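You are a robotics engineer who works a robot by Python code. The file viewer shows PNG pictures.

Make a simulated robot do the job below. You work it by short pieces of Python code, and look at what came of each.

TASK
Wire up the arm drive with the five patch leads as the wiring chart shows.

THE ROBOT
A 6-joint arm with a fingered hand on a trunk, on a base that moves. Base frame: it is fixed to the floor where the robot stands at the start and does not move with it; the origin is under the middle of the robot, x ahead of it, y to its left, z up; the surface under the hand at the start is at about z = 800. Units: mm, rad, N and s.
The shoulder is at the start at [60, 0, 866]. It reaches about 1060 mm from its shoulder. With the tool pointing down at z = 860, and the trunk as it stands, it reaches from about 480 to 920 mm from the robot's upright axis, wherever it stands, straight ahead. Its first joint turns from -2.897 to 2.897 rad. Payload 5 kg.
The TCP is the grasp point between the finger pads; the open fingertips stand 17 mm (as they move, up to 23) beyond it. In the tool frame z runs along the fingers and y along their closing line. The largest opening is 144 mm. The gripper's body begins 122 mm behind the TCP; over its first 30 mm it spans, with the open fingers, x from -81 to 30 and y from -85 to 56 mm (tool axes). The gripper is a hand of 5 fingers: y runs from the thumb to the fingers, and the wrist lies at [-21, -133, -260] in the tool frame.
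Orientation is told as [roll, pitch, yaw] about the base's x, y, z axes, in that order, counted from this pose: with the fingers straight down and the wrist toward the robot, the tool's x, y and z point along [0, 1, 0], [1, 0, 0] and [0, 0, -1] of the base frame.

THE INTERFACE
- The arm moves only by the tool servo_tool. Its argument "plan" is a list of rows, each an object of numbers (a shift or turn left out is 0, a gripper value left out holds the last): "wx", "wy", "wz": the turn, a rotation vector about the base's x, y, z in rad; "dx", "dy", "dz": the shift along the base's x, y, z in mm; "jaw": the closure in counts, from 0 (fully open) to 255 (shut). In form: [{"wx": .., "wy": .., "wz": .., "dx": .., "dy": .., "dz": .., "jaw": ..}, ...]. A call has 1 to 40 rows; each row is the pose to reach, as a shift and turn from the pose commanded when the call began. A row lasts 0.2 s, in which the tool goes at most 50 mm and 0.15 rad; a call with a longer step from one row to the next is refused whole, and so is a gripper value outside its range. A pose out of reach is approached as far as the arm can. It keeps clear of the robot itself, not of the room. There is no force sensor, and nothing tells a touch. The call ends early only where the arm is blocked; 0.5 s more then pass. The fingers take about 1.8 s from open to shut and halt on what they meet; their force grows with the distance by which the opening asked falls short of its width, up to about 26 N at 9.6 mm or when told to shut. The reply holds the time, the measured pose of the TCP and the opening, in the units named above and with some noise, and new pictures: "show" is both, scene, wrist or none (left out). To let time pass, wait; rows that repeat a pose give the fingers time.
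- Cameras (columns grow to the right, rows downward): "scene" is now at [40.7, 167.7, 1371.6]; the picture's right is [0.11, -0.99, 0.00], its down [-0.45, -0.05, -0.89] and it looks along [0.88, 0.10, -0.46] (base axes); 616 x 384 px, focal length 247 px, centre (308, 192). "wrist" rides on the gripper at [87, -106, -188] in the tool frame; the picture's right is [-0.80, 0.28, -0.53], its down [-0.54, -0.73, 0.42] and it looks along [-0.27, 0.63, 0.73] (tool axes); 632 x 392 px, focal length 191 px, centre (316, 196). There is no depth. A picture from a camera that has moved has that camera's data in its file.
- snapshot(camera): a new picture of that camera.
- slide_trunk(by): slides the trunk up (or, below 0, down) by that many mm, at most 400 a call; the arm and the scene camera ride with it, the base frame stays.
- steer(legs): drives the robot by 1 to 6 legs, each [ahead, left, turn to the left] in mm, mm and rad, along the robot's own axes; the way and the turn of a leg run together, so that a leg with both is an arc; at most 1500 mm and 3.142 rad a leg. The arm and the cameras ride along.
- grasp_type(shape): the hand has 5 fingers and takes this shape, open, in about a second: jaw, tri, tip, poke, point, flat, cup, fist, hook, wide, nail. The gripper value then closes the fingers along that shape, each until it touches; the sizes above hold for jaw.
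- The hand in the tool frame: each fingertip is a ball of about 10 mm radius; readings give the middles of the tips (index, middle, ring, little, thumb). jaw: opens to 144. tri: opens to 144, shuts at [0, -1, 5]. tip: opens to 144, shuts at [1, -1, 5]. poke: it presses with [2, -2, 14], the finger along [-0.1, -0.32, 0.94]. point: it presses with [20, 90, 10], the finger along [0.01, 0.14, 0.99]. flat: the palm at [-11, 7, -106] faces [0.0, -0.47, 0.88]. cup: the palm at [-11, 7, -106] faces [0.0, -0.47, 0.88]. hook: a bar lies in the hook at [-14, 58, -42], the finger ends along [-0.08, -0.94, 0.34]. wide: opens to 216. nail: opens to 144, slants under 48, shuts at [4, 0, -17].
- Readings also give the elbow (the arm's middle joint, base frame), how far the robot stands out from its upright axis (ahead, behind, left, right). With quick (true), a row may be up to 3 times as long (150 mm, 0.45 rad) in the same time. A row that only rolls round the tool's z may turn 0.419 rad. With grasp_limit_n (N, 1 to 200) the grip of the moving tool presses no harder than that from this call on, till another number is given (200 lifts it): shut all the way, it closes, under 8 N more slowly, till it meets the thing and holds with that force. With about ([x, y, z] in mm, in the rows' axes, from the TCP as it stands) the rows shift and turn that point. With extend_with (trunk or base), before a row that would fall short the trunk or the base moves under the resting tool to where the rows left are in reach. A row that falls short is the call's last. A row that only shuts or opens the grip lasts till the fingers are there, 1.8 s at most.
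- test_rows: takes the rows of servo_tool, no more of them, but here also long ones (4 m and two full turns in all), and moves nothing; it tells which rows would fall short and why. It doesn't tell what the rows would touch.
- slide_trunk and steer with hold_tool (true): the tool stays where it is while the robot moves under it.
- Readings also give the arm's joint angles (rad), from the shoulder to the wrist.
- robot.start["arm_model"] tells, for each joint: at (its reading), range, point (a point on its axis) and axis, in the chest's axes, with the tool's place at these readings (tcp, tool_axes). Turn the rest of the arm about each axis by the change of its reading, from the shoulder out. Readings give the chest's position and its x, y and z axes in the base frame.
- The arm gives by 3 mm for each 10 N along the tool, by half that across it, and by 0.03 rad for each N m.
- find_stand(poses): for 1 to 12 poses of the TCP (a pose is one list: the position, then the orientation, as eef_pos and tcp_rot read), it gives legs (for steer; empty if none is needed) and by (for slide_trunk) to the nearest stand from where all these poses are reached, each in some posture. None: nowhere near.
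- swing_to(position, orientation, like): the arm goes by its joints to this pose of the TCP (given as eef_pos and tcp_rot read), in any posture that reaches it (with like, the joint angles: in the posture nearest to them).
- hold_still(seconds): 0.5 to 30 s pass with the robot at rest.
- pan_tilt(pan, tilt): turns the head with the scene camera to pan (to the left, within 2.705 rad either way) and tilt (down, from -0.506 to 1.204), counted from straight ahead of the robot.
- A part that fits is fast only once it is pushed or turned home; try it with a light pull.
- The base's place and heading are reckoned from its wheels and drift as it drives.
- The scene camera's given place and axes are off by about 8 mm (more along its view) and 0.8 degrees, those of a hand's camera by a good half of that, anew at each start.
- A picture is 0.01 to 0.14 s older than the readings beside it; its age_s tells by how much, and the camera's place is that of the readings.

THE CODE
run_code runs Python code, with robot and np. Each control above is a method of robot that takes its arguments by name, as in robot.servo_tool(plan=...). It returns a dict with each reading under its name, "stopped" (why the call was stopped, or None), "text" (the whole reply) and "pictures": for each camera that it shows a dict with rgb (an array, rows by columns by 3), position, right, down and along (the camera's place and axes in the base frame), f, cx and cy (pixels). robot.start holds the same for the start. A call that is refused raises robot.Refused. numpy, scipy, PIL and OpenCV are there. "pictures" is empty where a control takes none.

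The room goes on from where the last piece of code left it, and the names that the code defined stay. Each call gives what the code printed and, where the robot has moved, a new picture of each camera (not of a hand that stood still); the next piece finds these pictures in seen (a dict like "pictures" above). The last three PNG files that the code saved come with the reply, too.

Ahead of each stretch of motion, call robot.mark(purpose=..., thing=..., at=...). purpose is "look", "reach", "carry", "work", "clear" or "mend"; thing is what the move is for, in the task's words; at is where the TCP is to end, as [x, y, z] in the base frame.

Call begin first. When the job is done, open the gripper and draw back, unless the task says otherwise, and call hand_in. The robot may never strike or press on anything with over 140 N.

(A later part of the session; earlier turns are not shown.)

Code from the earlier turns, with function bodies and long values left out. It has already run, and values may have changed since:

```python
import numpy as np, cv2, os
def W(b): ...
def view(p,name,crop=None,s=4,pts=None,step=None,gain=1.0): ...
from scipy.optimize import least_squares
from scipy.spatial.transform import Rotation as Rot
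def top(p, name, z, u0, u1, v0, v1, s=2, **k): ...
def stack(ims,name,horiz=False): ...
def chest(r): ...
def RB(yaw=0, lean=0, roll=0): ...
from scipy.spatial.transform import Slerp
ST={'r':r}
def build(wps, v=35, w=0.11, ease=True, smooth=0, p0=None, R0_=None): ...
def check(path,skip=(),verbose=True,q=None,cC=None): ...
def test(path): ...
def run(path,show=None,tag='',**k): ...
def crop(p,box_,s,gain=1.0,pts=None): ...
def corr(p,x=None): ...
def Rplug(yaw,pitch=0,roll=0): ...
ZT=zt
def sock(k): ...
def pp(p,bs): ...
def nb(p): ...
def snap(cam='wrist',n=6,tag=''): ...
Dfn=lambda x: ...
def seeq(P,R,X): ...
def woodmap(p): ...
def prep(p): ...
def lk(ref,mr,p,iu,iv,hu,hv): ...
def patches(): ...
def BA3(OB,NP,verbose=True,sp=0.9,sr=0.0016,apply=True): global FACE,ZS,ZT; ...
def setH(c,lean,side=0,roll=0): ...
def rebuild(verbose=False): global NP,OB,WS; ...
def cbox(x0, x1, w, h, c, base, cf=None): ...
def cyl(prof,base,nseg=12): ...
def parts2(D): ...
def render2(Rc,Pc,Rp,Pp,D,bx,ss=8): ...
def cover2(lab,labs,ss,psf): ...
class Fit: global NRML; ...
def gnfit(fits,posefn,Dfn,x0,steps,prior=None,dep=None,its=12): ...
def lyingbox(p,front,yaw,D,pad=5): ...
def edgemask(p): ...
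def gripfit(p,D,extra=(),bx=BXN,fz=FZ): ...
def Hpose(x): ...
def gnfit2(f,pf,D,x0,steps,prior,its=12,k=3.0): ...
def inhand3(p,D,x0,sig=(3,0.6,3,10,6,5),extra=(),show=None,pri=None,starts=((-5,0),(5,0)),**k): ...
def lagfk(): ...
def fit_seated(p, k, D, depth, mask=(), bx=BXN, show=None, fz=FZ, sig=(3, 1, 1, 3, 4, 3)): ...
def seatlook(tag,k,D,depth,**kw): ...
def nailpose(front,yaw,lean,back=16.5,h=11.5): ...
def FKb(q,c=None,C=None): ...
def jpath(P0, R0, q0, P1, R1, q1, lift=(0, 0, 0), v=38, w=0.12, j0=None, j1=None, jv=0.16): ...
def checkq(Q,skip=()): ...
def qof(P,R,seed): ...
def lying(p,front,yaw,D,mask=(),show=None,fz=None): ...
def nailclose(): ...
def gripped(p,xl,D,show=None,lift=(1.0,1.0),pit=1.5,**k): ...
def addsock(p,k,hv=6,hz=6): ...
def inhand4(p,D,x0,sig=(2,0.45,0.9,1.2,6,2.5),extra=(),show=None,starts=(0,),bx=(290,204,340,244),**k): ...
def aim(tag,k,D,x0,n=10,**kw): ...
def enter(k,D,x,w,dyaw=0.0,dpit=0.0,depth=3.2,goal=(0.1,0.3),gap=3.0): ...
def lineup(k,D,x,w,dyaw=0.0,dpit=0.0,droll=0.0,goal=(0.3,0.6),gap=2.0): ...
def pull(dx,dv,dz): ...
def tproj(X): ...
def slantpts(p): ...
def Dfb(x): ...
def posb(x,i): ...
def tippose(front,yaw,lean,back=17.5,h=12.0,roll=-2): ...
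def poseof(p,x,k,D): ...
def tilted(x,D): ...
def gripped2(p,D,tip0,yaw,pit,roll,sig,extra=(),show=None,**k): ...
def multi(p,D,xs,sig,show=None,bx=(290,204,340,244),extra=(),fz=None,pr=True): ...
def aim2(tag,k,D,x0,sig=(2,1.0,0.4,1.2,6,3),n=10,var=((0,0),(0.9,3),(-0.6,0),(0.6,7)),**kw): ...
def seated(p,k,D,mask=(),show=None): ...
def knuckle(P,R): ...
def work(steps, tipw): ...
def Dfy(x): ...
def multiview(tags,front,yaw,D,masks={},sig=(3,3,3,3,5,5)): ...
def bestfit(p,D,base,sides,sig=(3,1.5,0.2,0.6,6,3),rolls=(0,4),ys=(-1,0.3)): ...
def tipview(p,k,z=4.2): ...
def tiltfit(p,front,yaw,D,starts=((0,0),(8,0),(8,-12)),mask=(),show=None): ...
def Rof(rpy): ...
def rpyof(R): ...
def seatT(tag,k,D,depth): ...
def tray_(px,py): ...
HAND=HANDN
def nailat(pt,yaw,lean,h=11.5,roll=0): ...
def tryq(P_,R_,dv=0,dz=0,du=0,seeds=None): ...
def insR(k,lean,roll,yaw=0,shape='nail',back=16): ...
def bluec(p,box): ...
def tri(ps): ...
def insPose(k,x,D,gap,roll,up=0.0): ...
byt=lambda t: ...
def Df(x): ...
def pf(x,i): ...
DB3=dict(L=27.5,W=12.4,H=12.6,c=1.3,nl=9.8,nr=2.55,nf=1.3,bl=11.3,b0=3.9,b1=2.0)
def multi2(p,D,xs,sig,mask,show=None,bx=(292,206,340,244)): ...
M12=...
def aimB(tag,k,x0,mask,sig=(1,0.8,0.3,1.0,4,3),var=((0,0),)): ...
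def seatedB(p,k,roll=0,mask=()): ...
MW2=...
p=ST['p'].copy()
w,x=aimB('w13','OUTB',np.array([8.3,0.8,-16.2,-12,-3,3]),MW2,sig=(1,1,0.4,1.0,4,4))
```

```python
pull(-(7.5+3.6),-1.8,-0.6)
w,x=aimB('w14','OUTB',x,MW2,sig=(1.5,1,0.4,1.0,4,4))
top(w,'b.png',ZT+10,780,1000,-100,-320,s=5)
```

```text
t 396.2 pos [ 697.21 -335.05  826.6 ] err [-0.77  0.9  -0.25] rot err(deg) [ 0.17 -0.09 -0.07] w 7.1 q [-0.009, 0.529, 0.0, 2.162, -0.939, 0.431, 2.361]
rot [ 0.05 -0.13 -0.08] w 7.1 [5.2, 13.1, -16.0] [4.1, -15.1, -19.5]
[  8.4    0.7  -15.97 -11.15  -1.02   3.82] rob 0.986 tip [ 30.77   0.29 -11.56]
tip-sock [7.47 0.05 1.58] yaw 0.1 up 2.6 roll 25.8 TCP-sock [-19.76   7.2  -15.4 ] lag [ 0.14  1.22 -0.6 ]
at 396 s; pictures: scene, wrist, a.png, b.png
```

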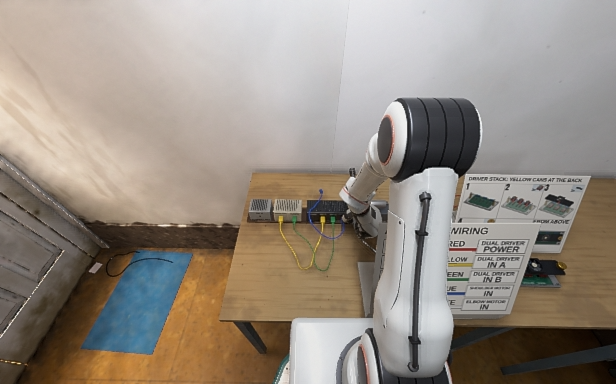

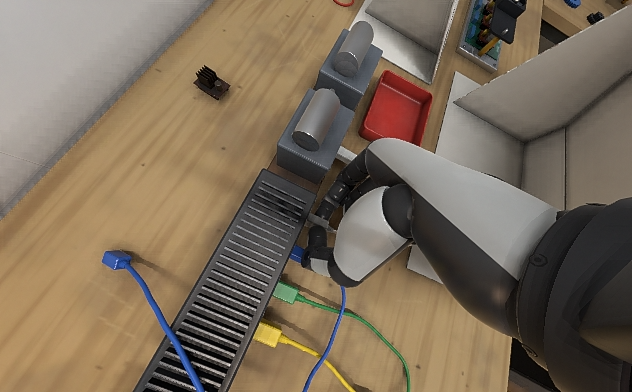

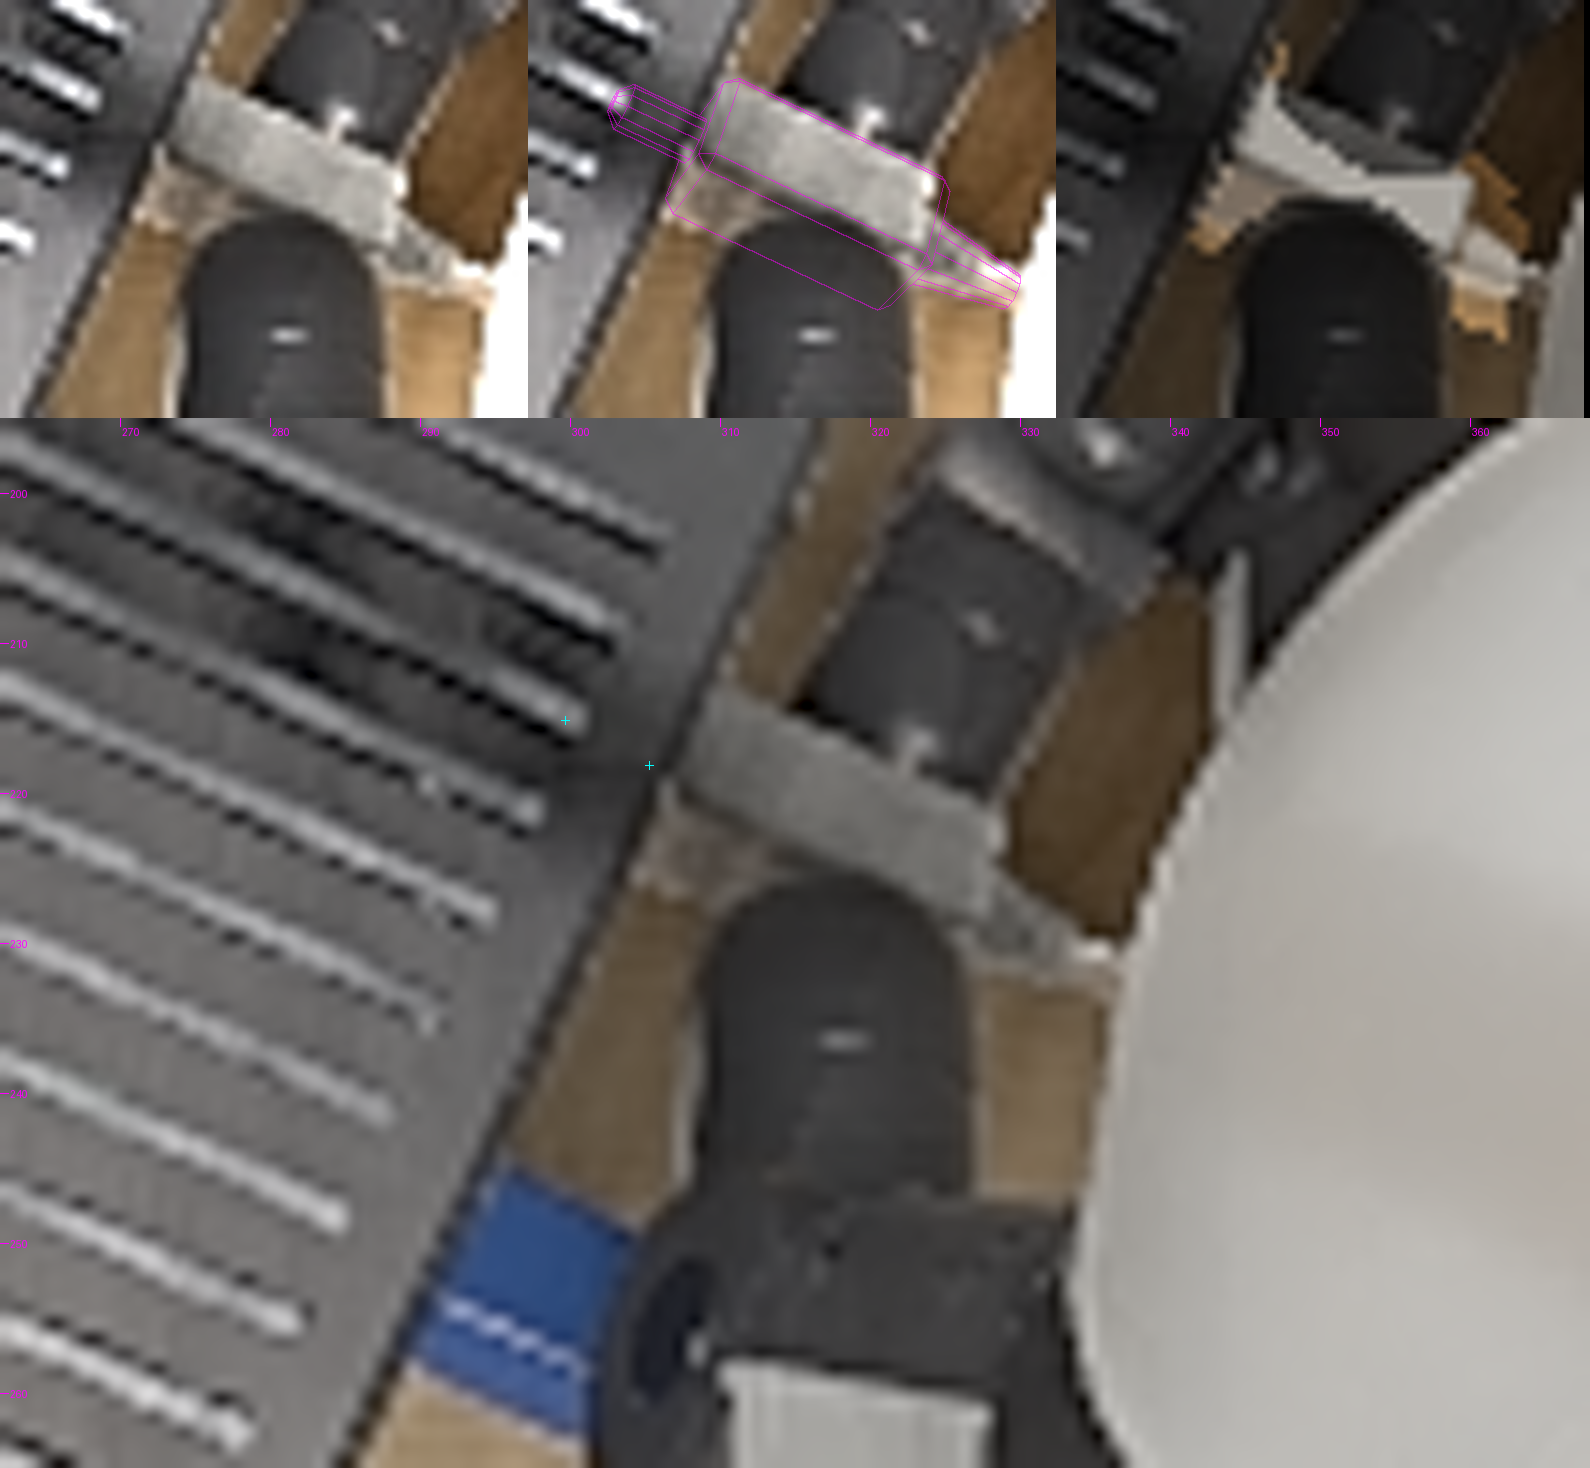

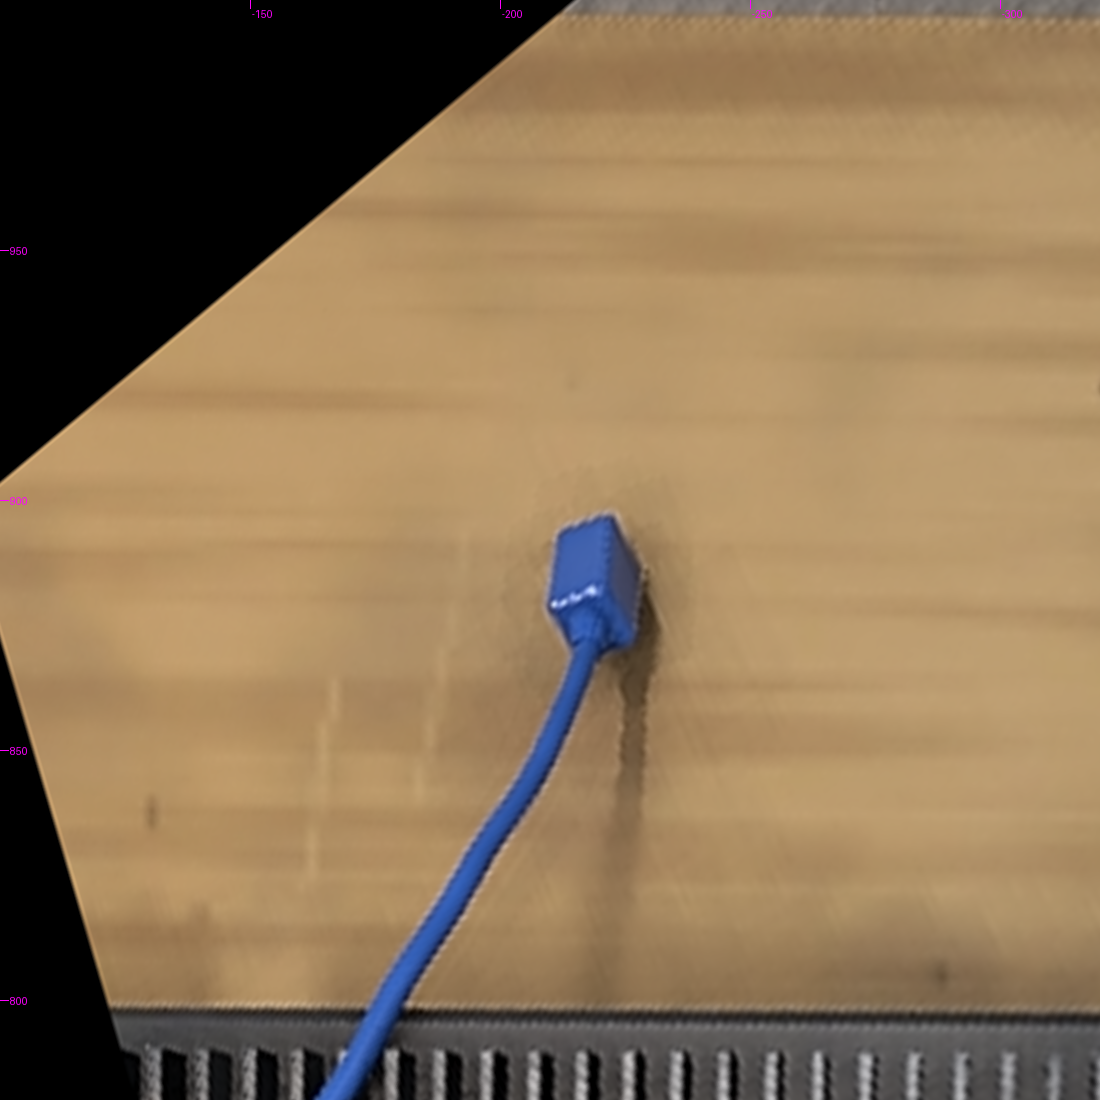

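```python
import inspect
w=snap('wrist',10,tag='wo_chk');s=snap('scene',6,tag='s_chk')
view(w,'a.png',(232,165,398,285),10,gain=1.4)
view(s,'b.png',None,3)
view(w,'c.png',None,3)
```

```text
at 396 s; pictures: a.png, b.png, c.png
```

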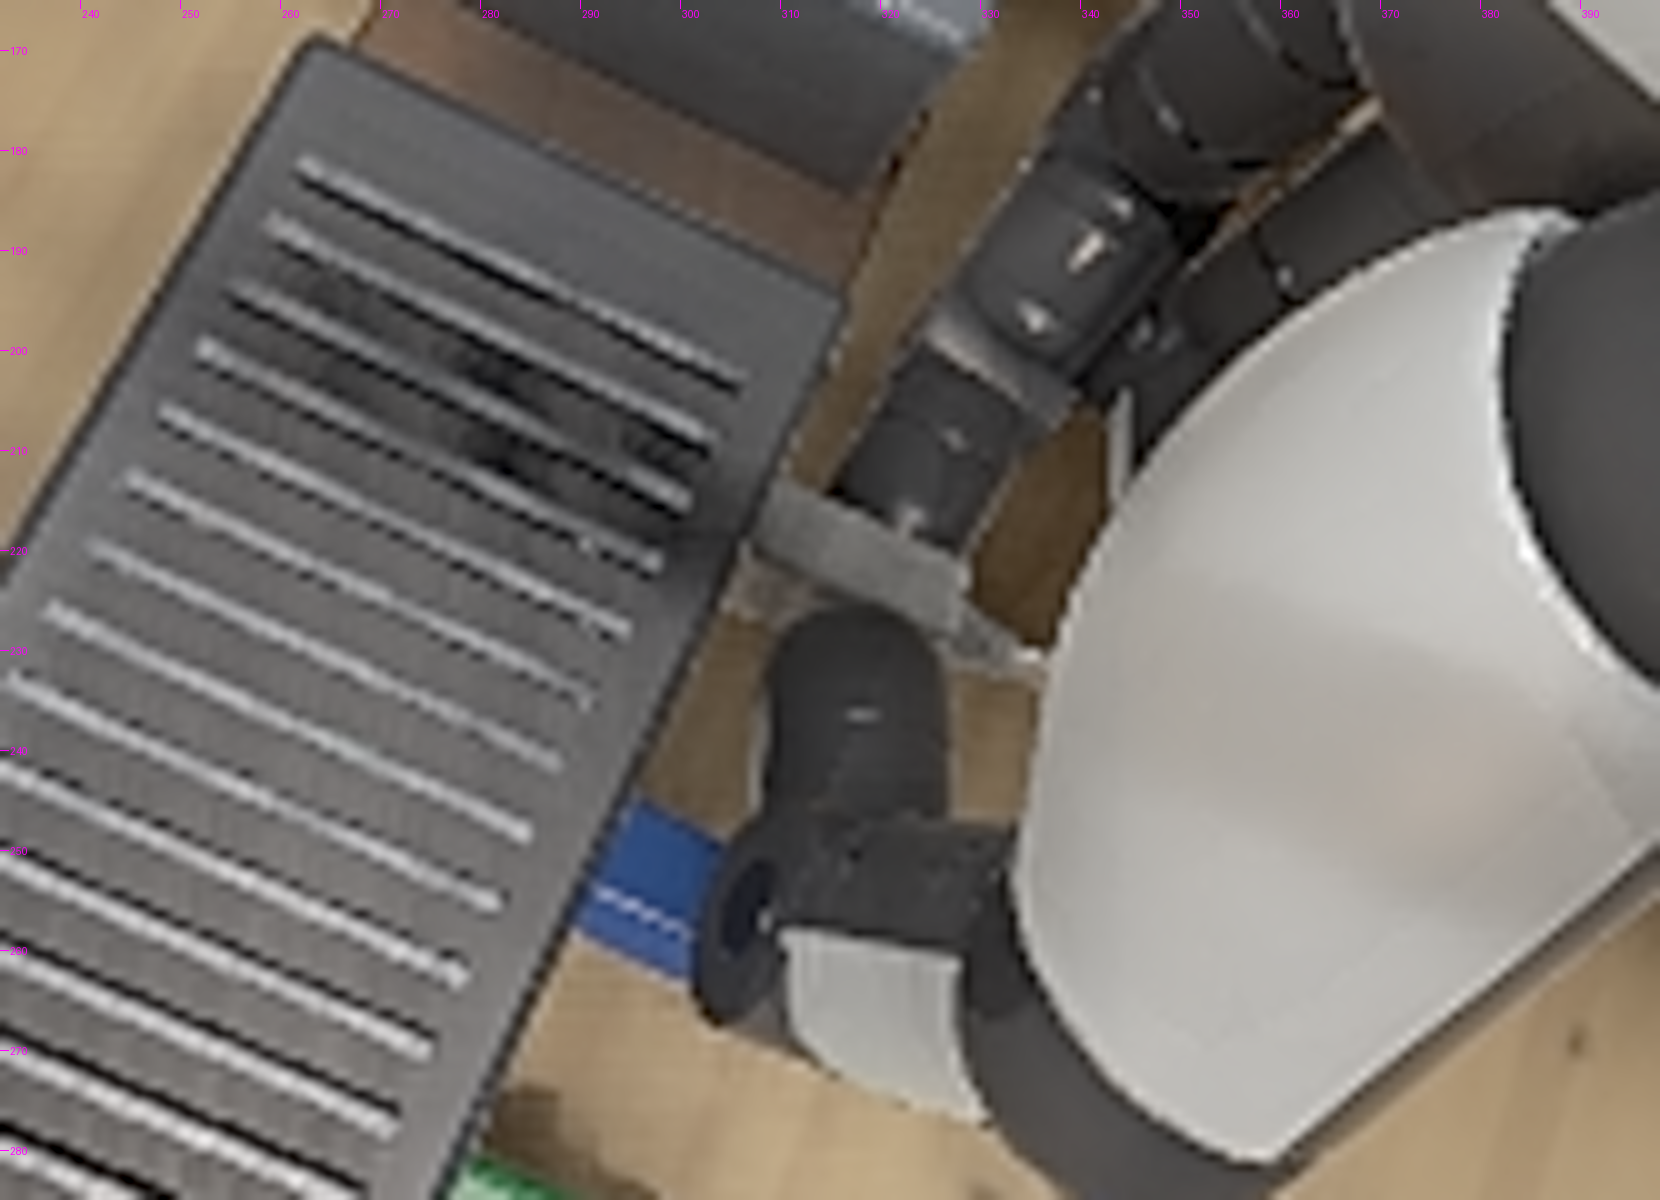

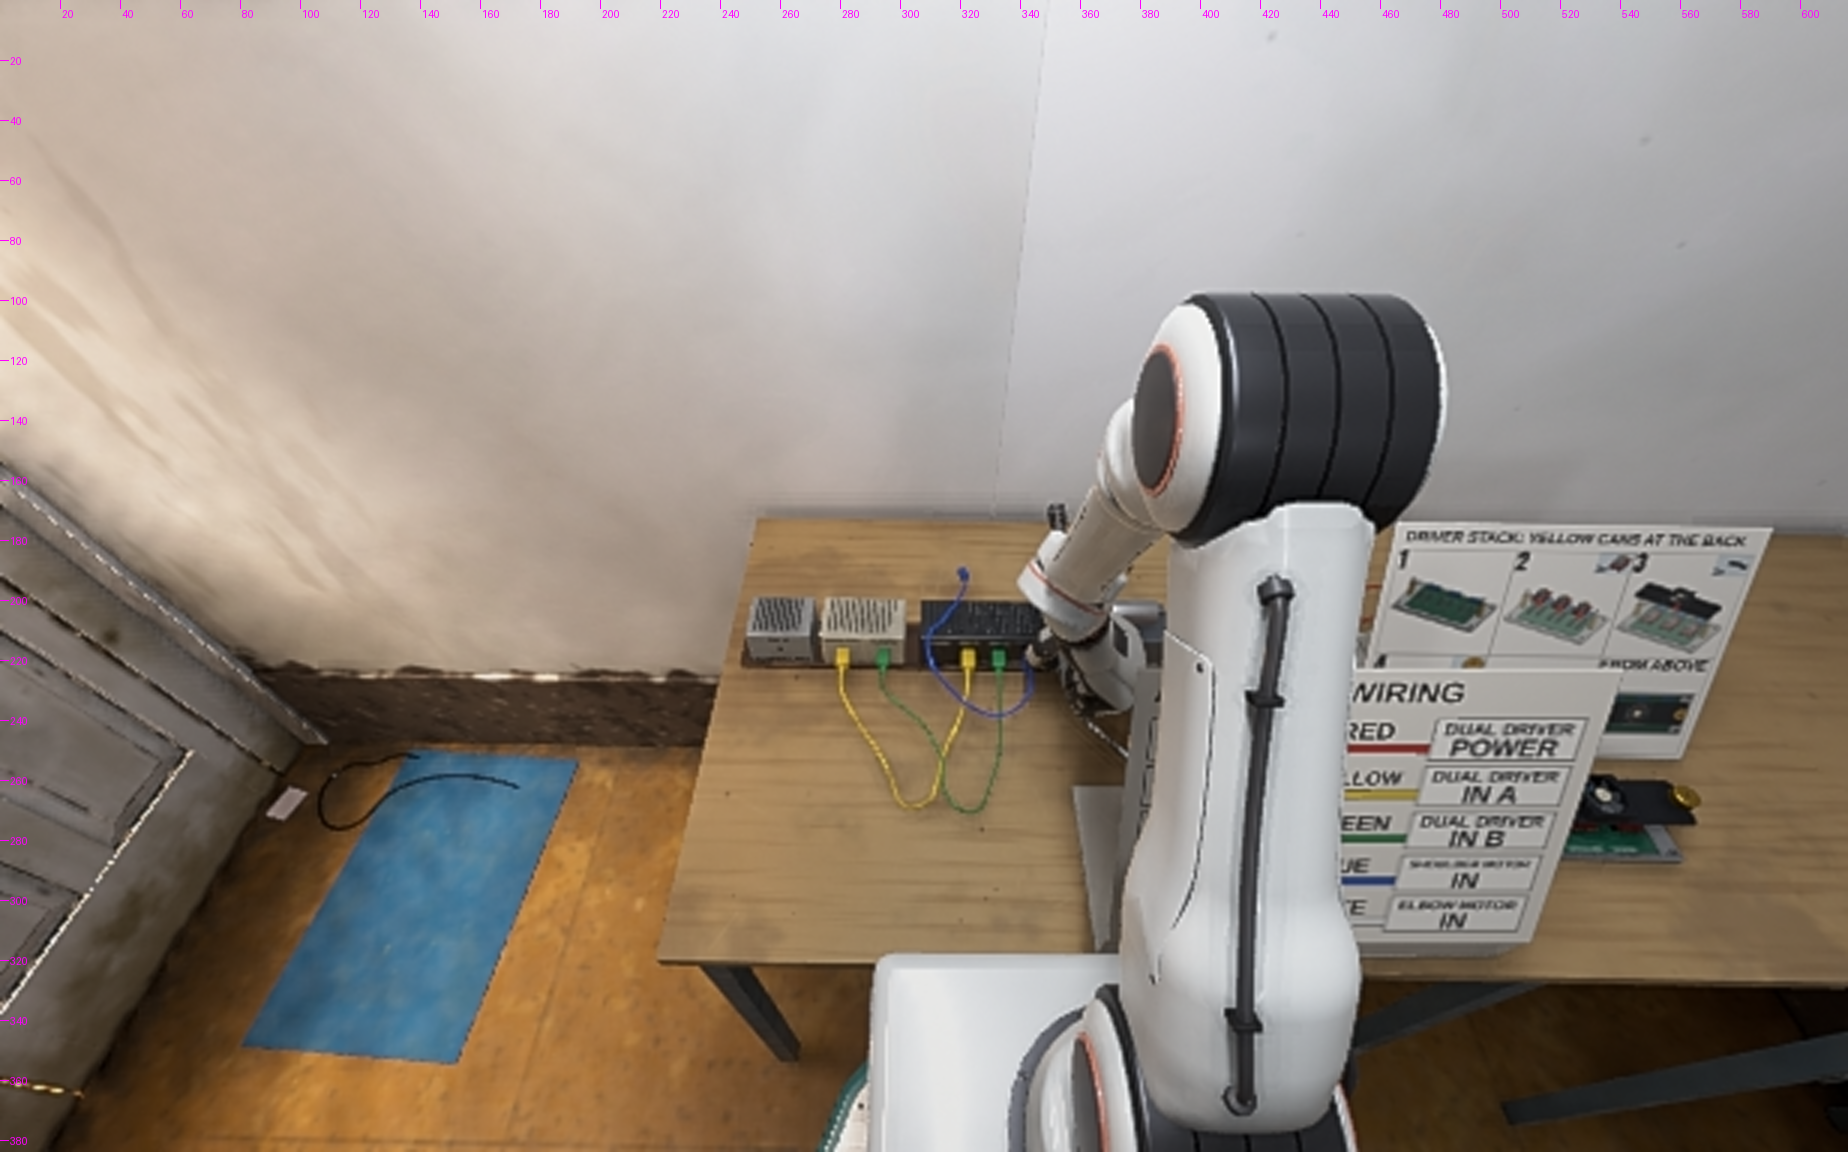

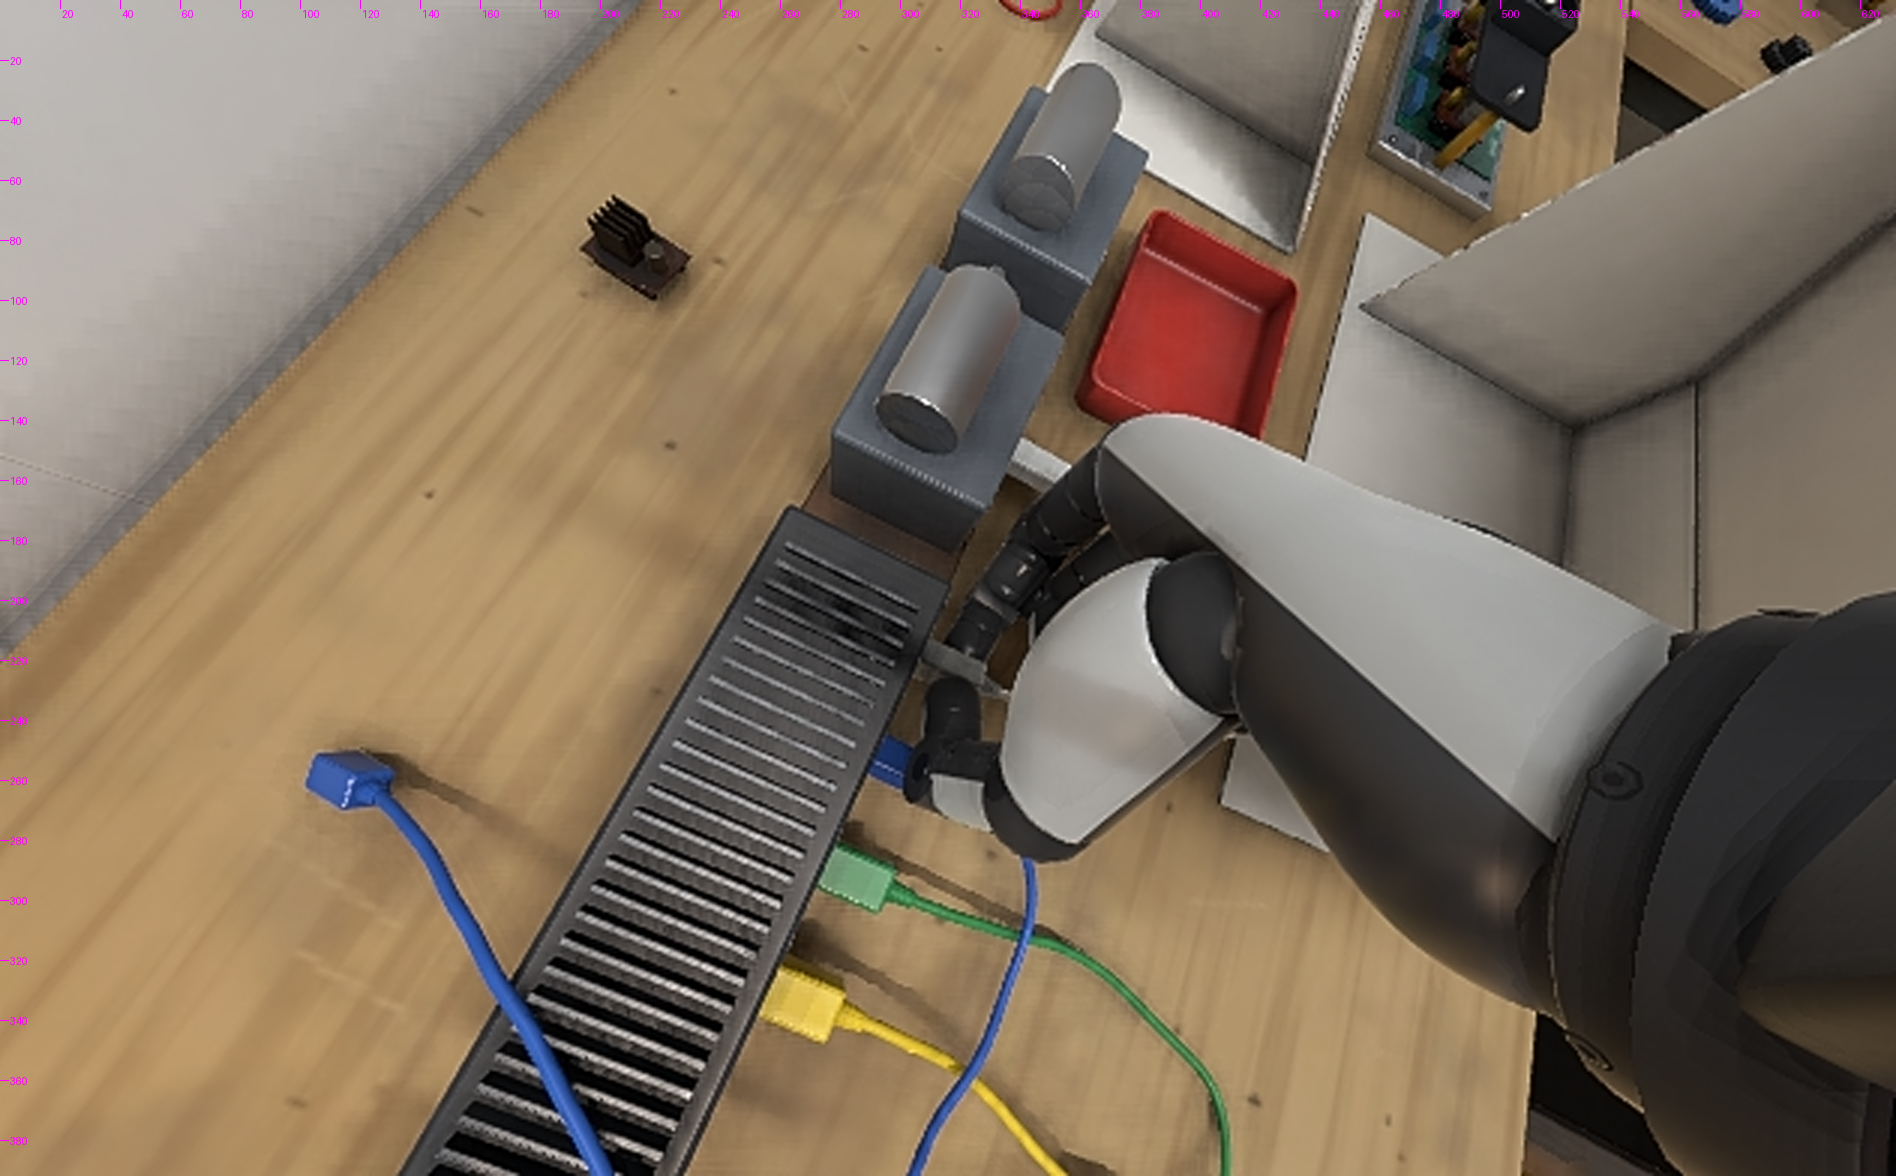

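```python
rebuild();w=byt('wo_chk');sh=[]
out=multi2(w,DB3,[(10,0.7,-16,-12,-1,3),(11,0.7,-16,-12,-1,3)],(1.5,0.8,0.3,1,4,3),MW2,sh)
x=out[0][1];print(poseof(w,x,'OUTB',DB3))
stack(sh,'a.png')
view(w,'b.png',(90,235,150,285),25,gain=1.3)
b18=byt('b18');
print(pp(b18,[[890,-221,ZT+8]]),pp(w,[[890,-221,ZT+8]]))
for t in ['b17','b18','w1','w2','w3','w4','w5','w6','w7']:
    p=byt(t);print(t,p['cam'],np.round(corr(p)['Pb']),np.round(pp(p,[[880,-221,ZT+8]])))
```

```text
[ 10.54   0.91 -16.01 -12.21   0.22   0.57] rob 0.948 tip [ 32.83   1.   -11.18]
[ 10.61   0.87 -16.02 -12.01   0.17   0.86] rob 0.949 tip [ 32.91   0.94 -11.28]
tip-sock [ 9.56 -0.64  1.41] yaw -0.6 up 1.1 roll 22.6 TCP-sock [-19.76   7.2  -15.41] lag [ 0.13  1.23 -0.61]
[array([144.17, 216.85])] [array([112.67, 255.07])]
b17 wrist [ 732. -265. 1070.] [[152. 223.]]
b18 wrist [ 729. -264. 1071.] [[152. 221.]]
w1 wrist [ 841. -374. 1020.] [[-507.  440.]]
w2 wrist [ 855. -431. 1007.] [[-770.  945.]]
w3 wrist [ 845. -429. 1003.] [[-734.  856.]]
w4 wrist [ 712. -428. 1282.] [[-23. 405.]]
w5 wrist [ 717. -304. 1070.] [[106. 253.]]
w6 wrist [ 727. -306. 1068.] [[112. 257.]]
w7 wrist [ 733. -305. 1069.] [[118. 258.]]
at 396 s; pictures: a.png, b.png
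```

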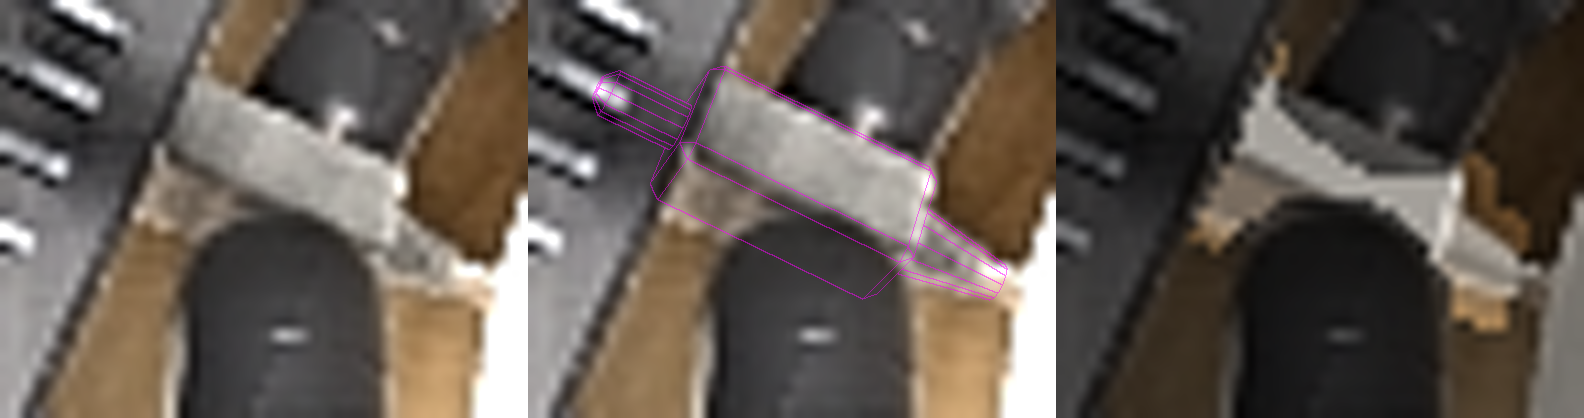

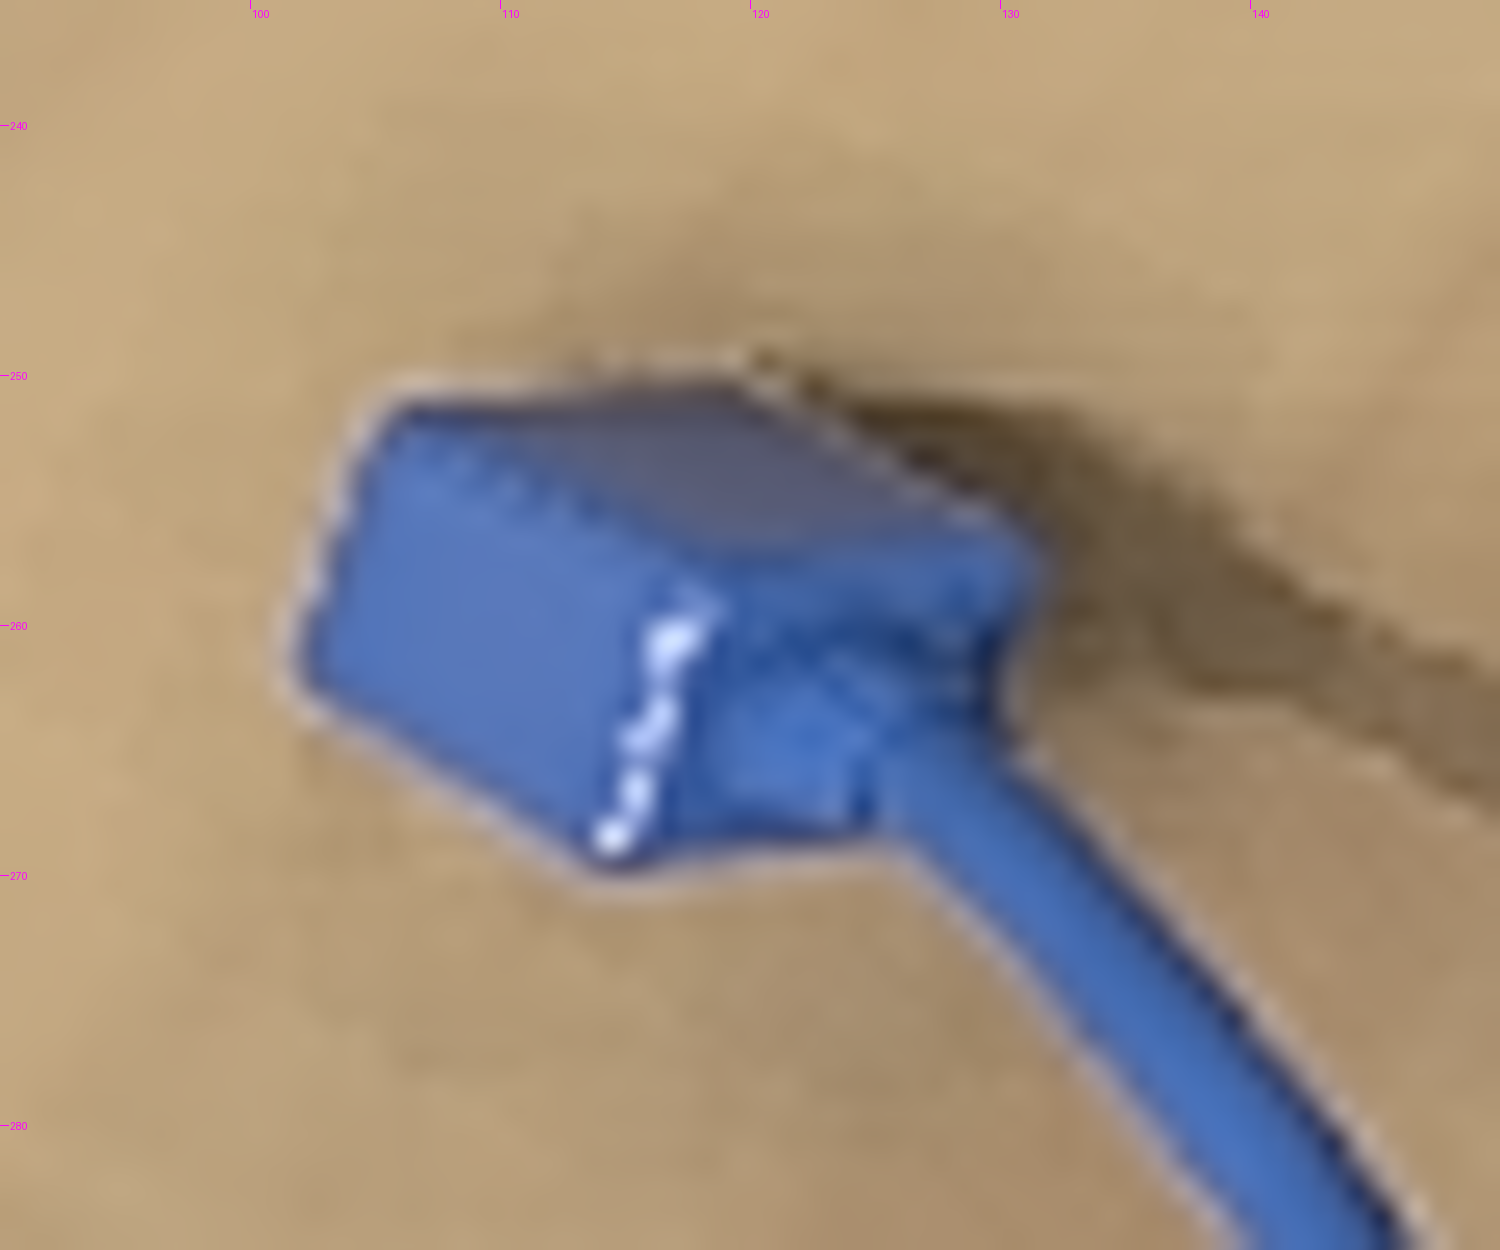

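```python
w=byt('wo_chk');q=corr(w)
L_,W_,H_=DB3['L'],DB3['W']-0.6,DB3['H']-0.6
loc=np.array([[0,-W_/2,H_/2],[0,W_/2,H_/2],[-L_,W_/2,H_/2],[-L_,-W_/2,H_/2],[0,-W_/2,-H_/2],[-L_,-W_/2,-H_/2]])
uv=np.array([[105.5,251.5],[101.7,262],[114.3,269.5],[118.5,257.5],[119.5,250.3],[131.5,257]])
def f(x):
    R=Rplug(x[3],x[4],x[5]);P=x[:3]+loc@R.T
    tip=x[:3]+R[:,0]*(DB3['nl']-1)
    return np.r_[(np.array(pp(w,P))-uv).ravel(),(tip[2]-ZT-2)*1.0]
for x0 in ([885,-221,808,0,40,0],[885,-221,808,20,50,-30],[885,-221,808,-20,50,30]):
    s=least_squares(f,x0);print(np.round(s.x,1),np.round(s.fun,1))
xb=s.x
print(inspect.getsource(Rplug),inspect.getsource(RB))
ims=[]
for t in ['b17','b18','w5','w7','w14']:
    p=byt(t);R=Rplug(*xb[3:]);pts=pp(p,xb[:3]+loc@R.T);c=np.mean(pts,0)
    ims.append(crop(p,(c[0]-19,c[1]-19,c[0]+19,c[1]+19),10,1.2,pts=pts))
stack(ims,'a.png',True)
```

```text
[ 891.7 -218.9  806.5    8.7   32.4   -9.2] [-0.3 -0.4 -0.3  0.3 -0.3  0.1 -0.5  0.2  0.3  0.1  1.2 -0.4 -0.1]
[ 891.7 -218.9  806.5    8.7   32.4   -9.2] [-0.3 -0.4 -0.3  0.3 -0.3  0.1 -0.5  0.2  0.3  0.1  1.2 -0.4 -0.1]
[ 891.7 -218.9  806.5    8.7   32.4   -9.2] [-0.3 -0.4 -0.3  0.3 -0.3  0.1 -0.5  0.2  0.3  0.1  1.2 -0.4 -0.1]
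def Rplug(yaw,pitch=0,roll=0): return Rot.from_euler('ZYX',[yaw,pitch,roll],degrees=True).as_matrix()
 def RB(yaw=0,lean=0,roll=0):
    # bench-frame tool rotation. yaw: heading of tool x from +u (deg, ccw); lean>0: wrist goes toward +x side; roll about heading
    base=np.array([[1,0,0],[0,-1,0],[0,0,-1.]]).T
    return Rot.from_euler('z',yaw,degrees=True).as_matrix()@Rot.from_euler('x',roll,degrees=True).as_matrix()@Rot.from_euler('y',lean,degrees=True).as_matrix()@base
at 396 s; pictures: a.png
```

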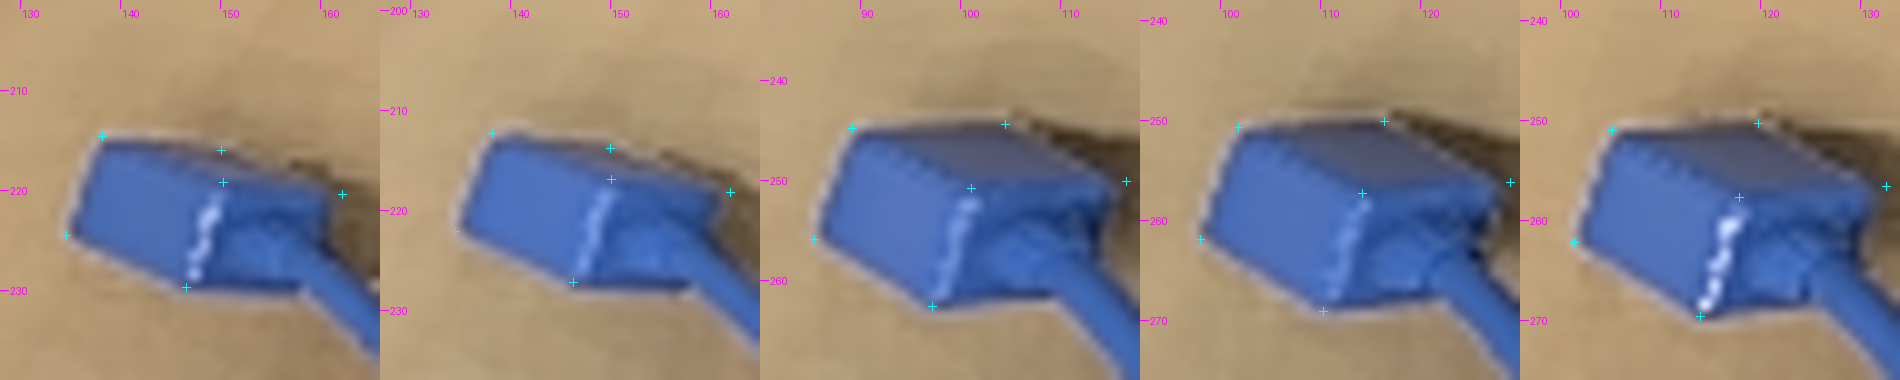

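```python
tags=['b18','w5','wo_chk'];ps=[byt(t) for t in tags];qq=[corr(p) for p in ps];fs=[]
for p in ps:
    R=Rplug(*xb[3:]);pts=np.array(pp(p,xb[:3]+loc@R.T));bx=(int(pts[:,0].min())-5,int(pts[:,1].min())-4,int(pts[:,0].max())+4,int(pts[:,1].max())+5)
    fs.append(Fit(p['rgb'],bx,(),1.0,8,(0.35,0.2)))
pf=lambda x,i:(qq[i]['Rb'],qq[i]['Pb'],Rplug(x[3],x[4],x[5]),x[:3])
x,Cv=gnfit(fs,pf,lambda x:DB3,xb.copy(),[.25,.25,.25,1,1,2],(xb.copy(),(2,2,0.7,5,5,8)),its=12);print(x,np.sqrt(np.diag(Cv)),[f.rob for f in fs]);xb2=x
stack([fs[i].show(pf(x,i),DB3,12) for i in range(3)],'a.png')
```

```text
[ 891.15 -219.15  807.63    8.55   31.9    -9.77] [0.11 0.06 0.15 0.15 0.16 0.31] [np.float64(1.032020266454), np.float64(1.1026031189255325), np.float64(1.180321168646665)]
at 396 s; pictures: a.png
```

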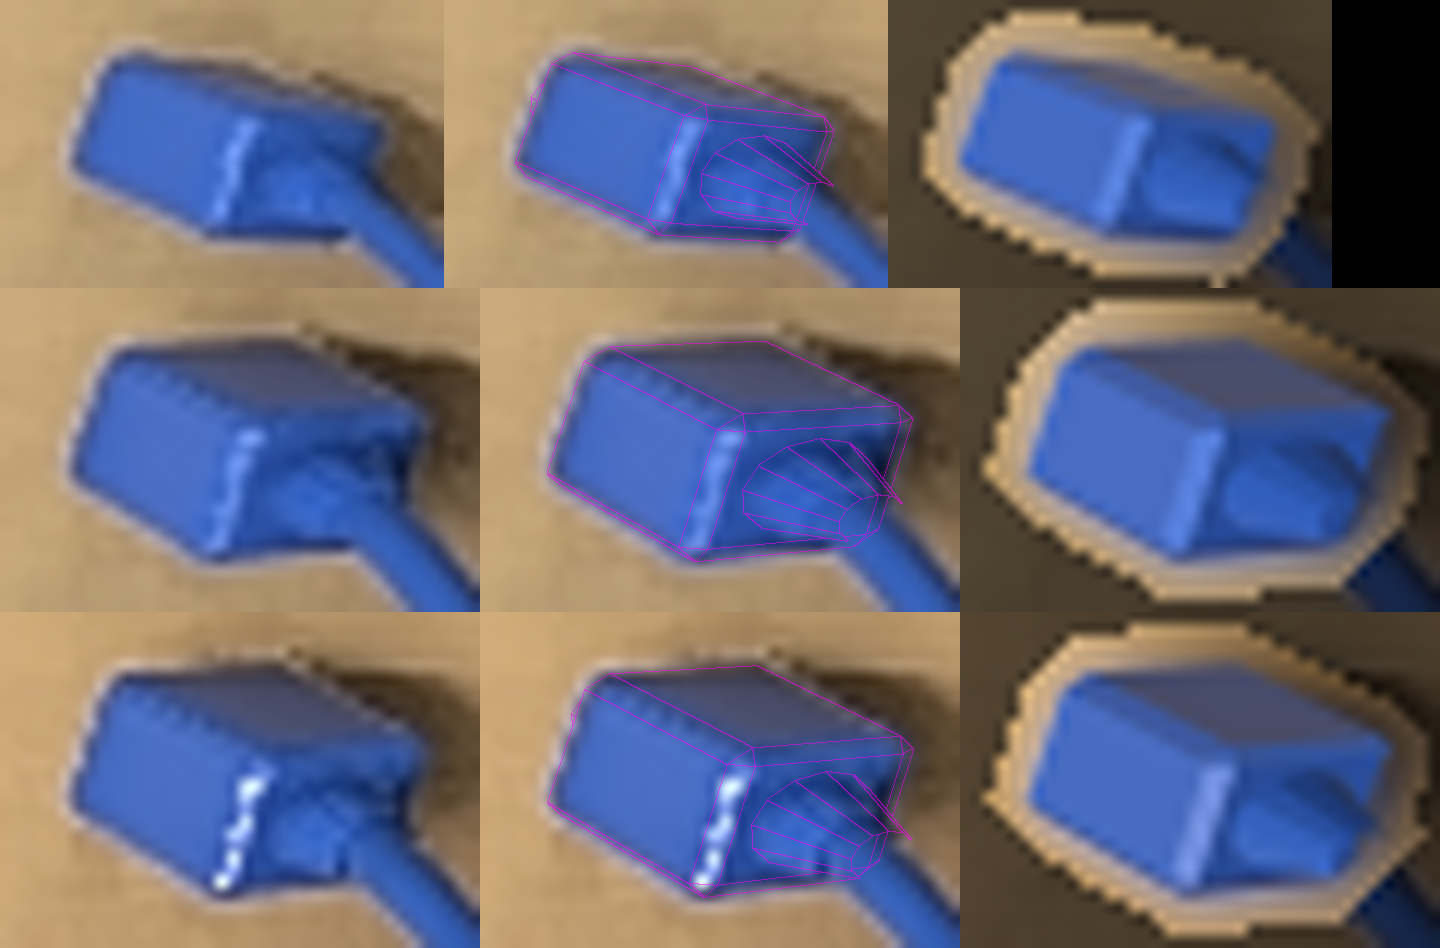

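```python
c,C=chest(ST['r']);print(HAND)
Rp=Rplug(*xb2[3:]);gp=xb2[:3]-Rp[:,0]*17.5+Rp[:,2]*2.5;print(gp,gp[2]-ZT)
def Rrel(Rp,rel): # tool rotation for a plug pose with tool x pitched up by rel deg against the plug
    return Rp@Rot.from_euler('y',-rel,degrees=True).as_matrix()@np.diag([1,-1,-1.])
TIPC=np.array([3.6,-0.8,-17.0])
for rel in (14,18,22,26,30):
    for rl in (-9.8,0):
        R=Rrel(Rplug(xb2[3],xb2[4],rl),rel);P=gp-R@TIPC;print('pick',rel,rl,tryq(P,R))
for rel in (14,18,22,26,30):
    R=Rrel(Rplug(0,0,0),rel);P=sock('mS')-[17.5+12,0,0]+[0,0,3.5]-R@TIPC;print('mS',rel,tryq(P,R))
```

```text
[([90, -118, -196], 22), ([50, -100, -188], 20), ([-21, -10, -120], 42), ([-50, 15, -95], 32), ([0, 15, -100], 32), ([-58, 25, -58], 14), ([-38, 28, -43], 13), ([-14, 28, -37], 13), ([10, 58, -75], 16), ([6, 50, -42], 12), ([3, -38, -103], 28), ([3, -65, -82], 16), ([3, -58, -52], 12), ([3, -50, -28], 13)]
[ 877.68 -220.75  818.97] 19.078417929055263
pick 14 -9.8 [([-0.35, 1.49, 0.0, 0.48, -1.38, 1.98, 1.1], [(15, 'wall'), (38, 'dev'), (94, 'chart')])]
pick 14 0 [([-0.3, 1.5, 0.0, 0.42, -1.25, 2.0, 1.05], [(-2, 'wall'), (36, 'dev'), (79, 'chart')])]
pick 18 -9.8 [([-0.36, 1.37, 0.0, 0.71, -1.31, 1.79, 1.3], [(25, 'wall'), (34, 'dev'), (108, 'chart')])]
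pick 18 0 [([-0.31, 1.36, 0.0, 0.68, -1.16, 1.78, 1.27], [(8, 'wall'), (32, 'dev'), (98, 'chart')])]
pick 22 -9.8 [([-0.36, 1.29, 0.0, 0.86, -1.27, 1.66, 1.46], [(30, 'dev'), (36, 'wall'), (120, 'chart')])]
pick 22 0 [([-0.31, 1.27, 0.0, 0.84, -1.11, 1.63, 1.43], [(19, 'wall'), (28, 'dev'), (113, 'chart')])]
pick 26 -9.8 [([-0.36, 1.23, 0.0, 0.99, 2.79, -1.54, -0.64], [(27, 'dev'), (47, 'wall'), (131, 'chart')]), ([-0.36, 1.23, 0.0, 0.99, -1.26, 1.54, 1.6], [(27, 'dev'), (47, 'wall'), (131, 'chart')])]
pick 26 0 [([-0.31, 1.2, 0.0, 0.97, -1.09, 1.51, 1.57], [(25, 'dev'), (31, 'wall'), (125, 'chart')])]
pick 30 -9.8 [([-0.37, 1.17, 0.0, 1.09, 2.71, -1.43, -0.58], [(21, 'dev'), (59, 'wall'), (136, 'motE')]), ([-0.37, 1.17, 0.0, 1.09, -1.26, 1.43, 1.74], [(21, 'dev'), (59, 'wall'), (136, 'motE')])]
pick 30 0 [([-0.32, 1.15, 0.0, 1.08, 2.85, -1.39, -0.65], [(20, 'dev'), (42, 'wall'), (133, 'motE')]), ([-0.32, 1.15, 0.0, 1.08, -1.09, 1.39, 1.7], [(20, 'dev'), (42, 'wall'), (133, 'motE')])]
mS 14 [([0.28, 0.62, 0.0, 2.13, 1.69, -0.64, -0.09], [(15, 'tray'), (20, 'motS'), (25, 'chart')]), ([0.28, 0.62, 0.0, 2.13, -1.78, 0.64, 2.72], [(15, 'tray'), (20, 'motS'), (25, 'chart')])]
mS 18 [([0.29, 0.62, 0.0, 2.17, 1.51, -0.64, 0.11], [(11, 'chart'), (14, 'tray'), (21, 'motS')]), ([0.29, 0.62, 0.0, 2.17, -1.96, 0.64, 2.92], [(11, 'chart'), (14, 'tray'), (21, 'motS')])]
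mS 22 [([0.3, 0.62, 0.0, 2.21, 1.33, -0.65, 0.32], [(-3, 'chart'), (13, 'tray'), (21, 'motS')])]
mS 26 [([0.32, 0.63, 0.0, 2.24, 1.17, -0.69, 0.53], [(-17, 'chart'), (9, 'tray'), (22, 'motS')]), ([0.32, 0.63, 0.0, 2.24, -2.32, 0.69, -2.97], [(-17, 'chart'), (9, 'tray'), (22, 'motS')])]
mS 30 [([0.33, 0.64, 0.0, 2.27, 1.03, -0.74, 0.72], [(-30, 'chart'), (6, 'tray'), (23, 'motS')]), ([0.33, 0.64, 0.0, 2.27, -2.49, 0.74, -2.81], [(-30, 'chart'), (6, 'tray'), (23, 'motS')])]
at 396 s; pictures: none, as the robot has not moved
```

```python
Rg=Rrel(Rplug(9.5,xb2[4],-10.5),15);Pg=gp-Rg@TIPC;print(Pg,tryq(Pg,Rg))
p0=ST['p'].copy();R0=ST['R'].copy()
robot.mark(purpose='clear',thing='white lead',at=W(p0+np.array([-0.05,-0.37,0.93])*28).tolist())
run([(p0+[1.6,0,0],R0,255),(p0+[1.6,0,0],R0,222)])
p0=ST['p'].copy();p1=p0+np.array([-0.05,-0.37,0.93])*28
pre=Pg+np.array([0,0,1.0])*22
Rm=Slerp([0,1],Rot.from_matrix([R0,Rg]))
path=build([(p1,R0,222,10),(p1+[0,-5,45],Rm(0.1).as_matrix(),218,25),(np.array([770,-290,930.]),Rm(0.55).as_matrix(),213,40),(np.array([858,-232,905.]),Rm(0.9).as_matrix(),211,35),(Pg+[-2,0,55],Rg,211,22),(pre,Rg,211,12)],smooth=1)
check(path);print(test(path))
```

```text
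[ 870.29 -225.99  804.12] [([-0.36, 1.44, 0.0, 0.59, -1.36, 1.89, 1.18], [(21, 'wall'), (38, 'dev'), (102, 'chart')])]
t 397.8 pos [ 696.15 -334.13  826.2 ] err [-3.43  1.82 -0.65] rot err(deg) [ 0.   -0.09 -0.07] w 18.4 q [-0.01, 0.529, 0.0, 2.162, -0.941, 0.433, 2.361]
rows 18 maxdq 0.22 qend [-0.36  1.38  0.    0.65 -1.36  1.89  1.18] bad [] {'dev': (10, 'hand', 0), 'motE': (10, 'hand', 0), 'motc': (30, 'hand', 0), 'chart': (56, 'fore', 0), 'wall': (21, 'cam', 17)}
every row is in reach
fingertips at the last pose, as now bent (base frame): [[793.0, 453.0, 843.0], [765.0, 470.0, 894.0], [749.0, 458.0, 913.0], [739.0, 448.0, 925.0], [759.0, 472.0, 839.0]]
at 398 s; pictures: scene, wrist
```

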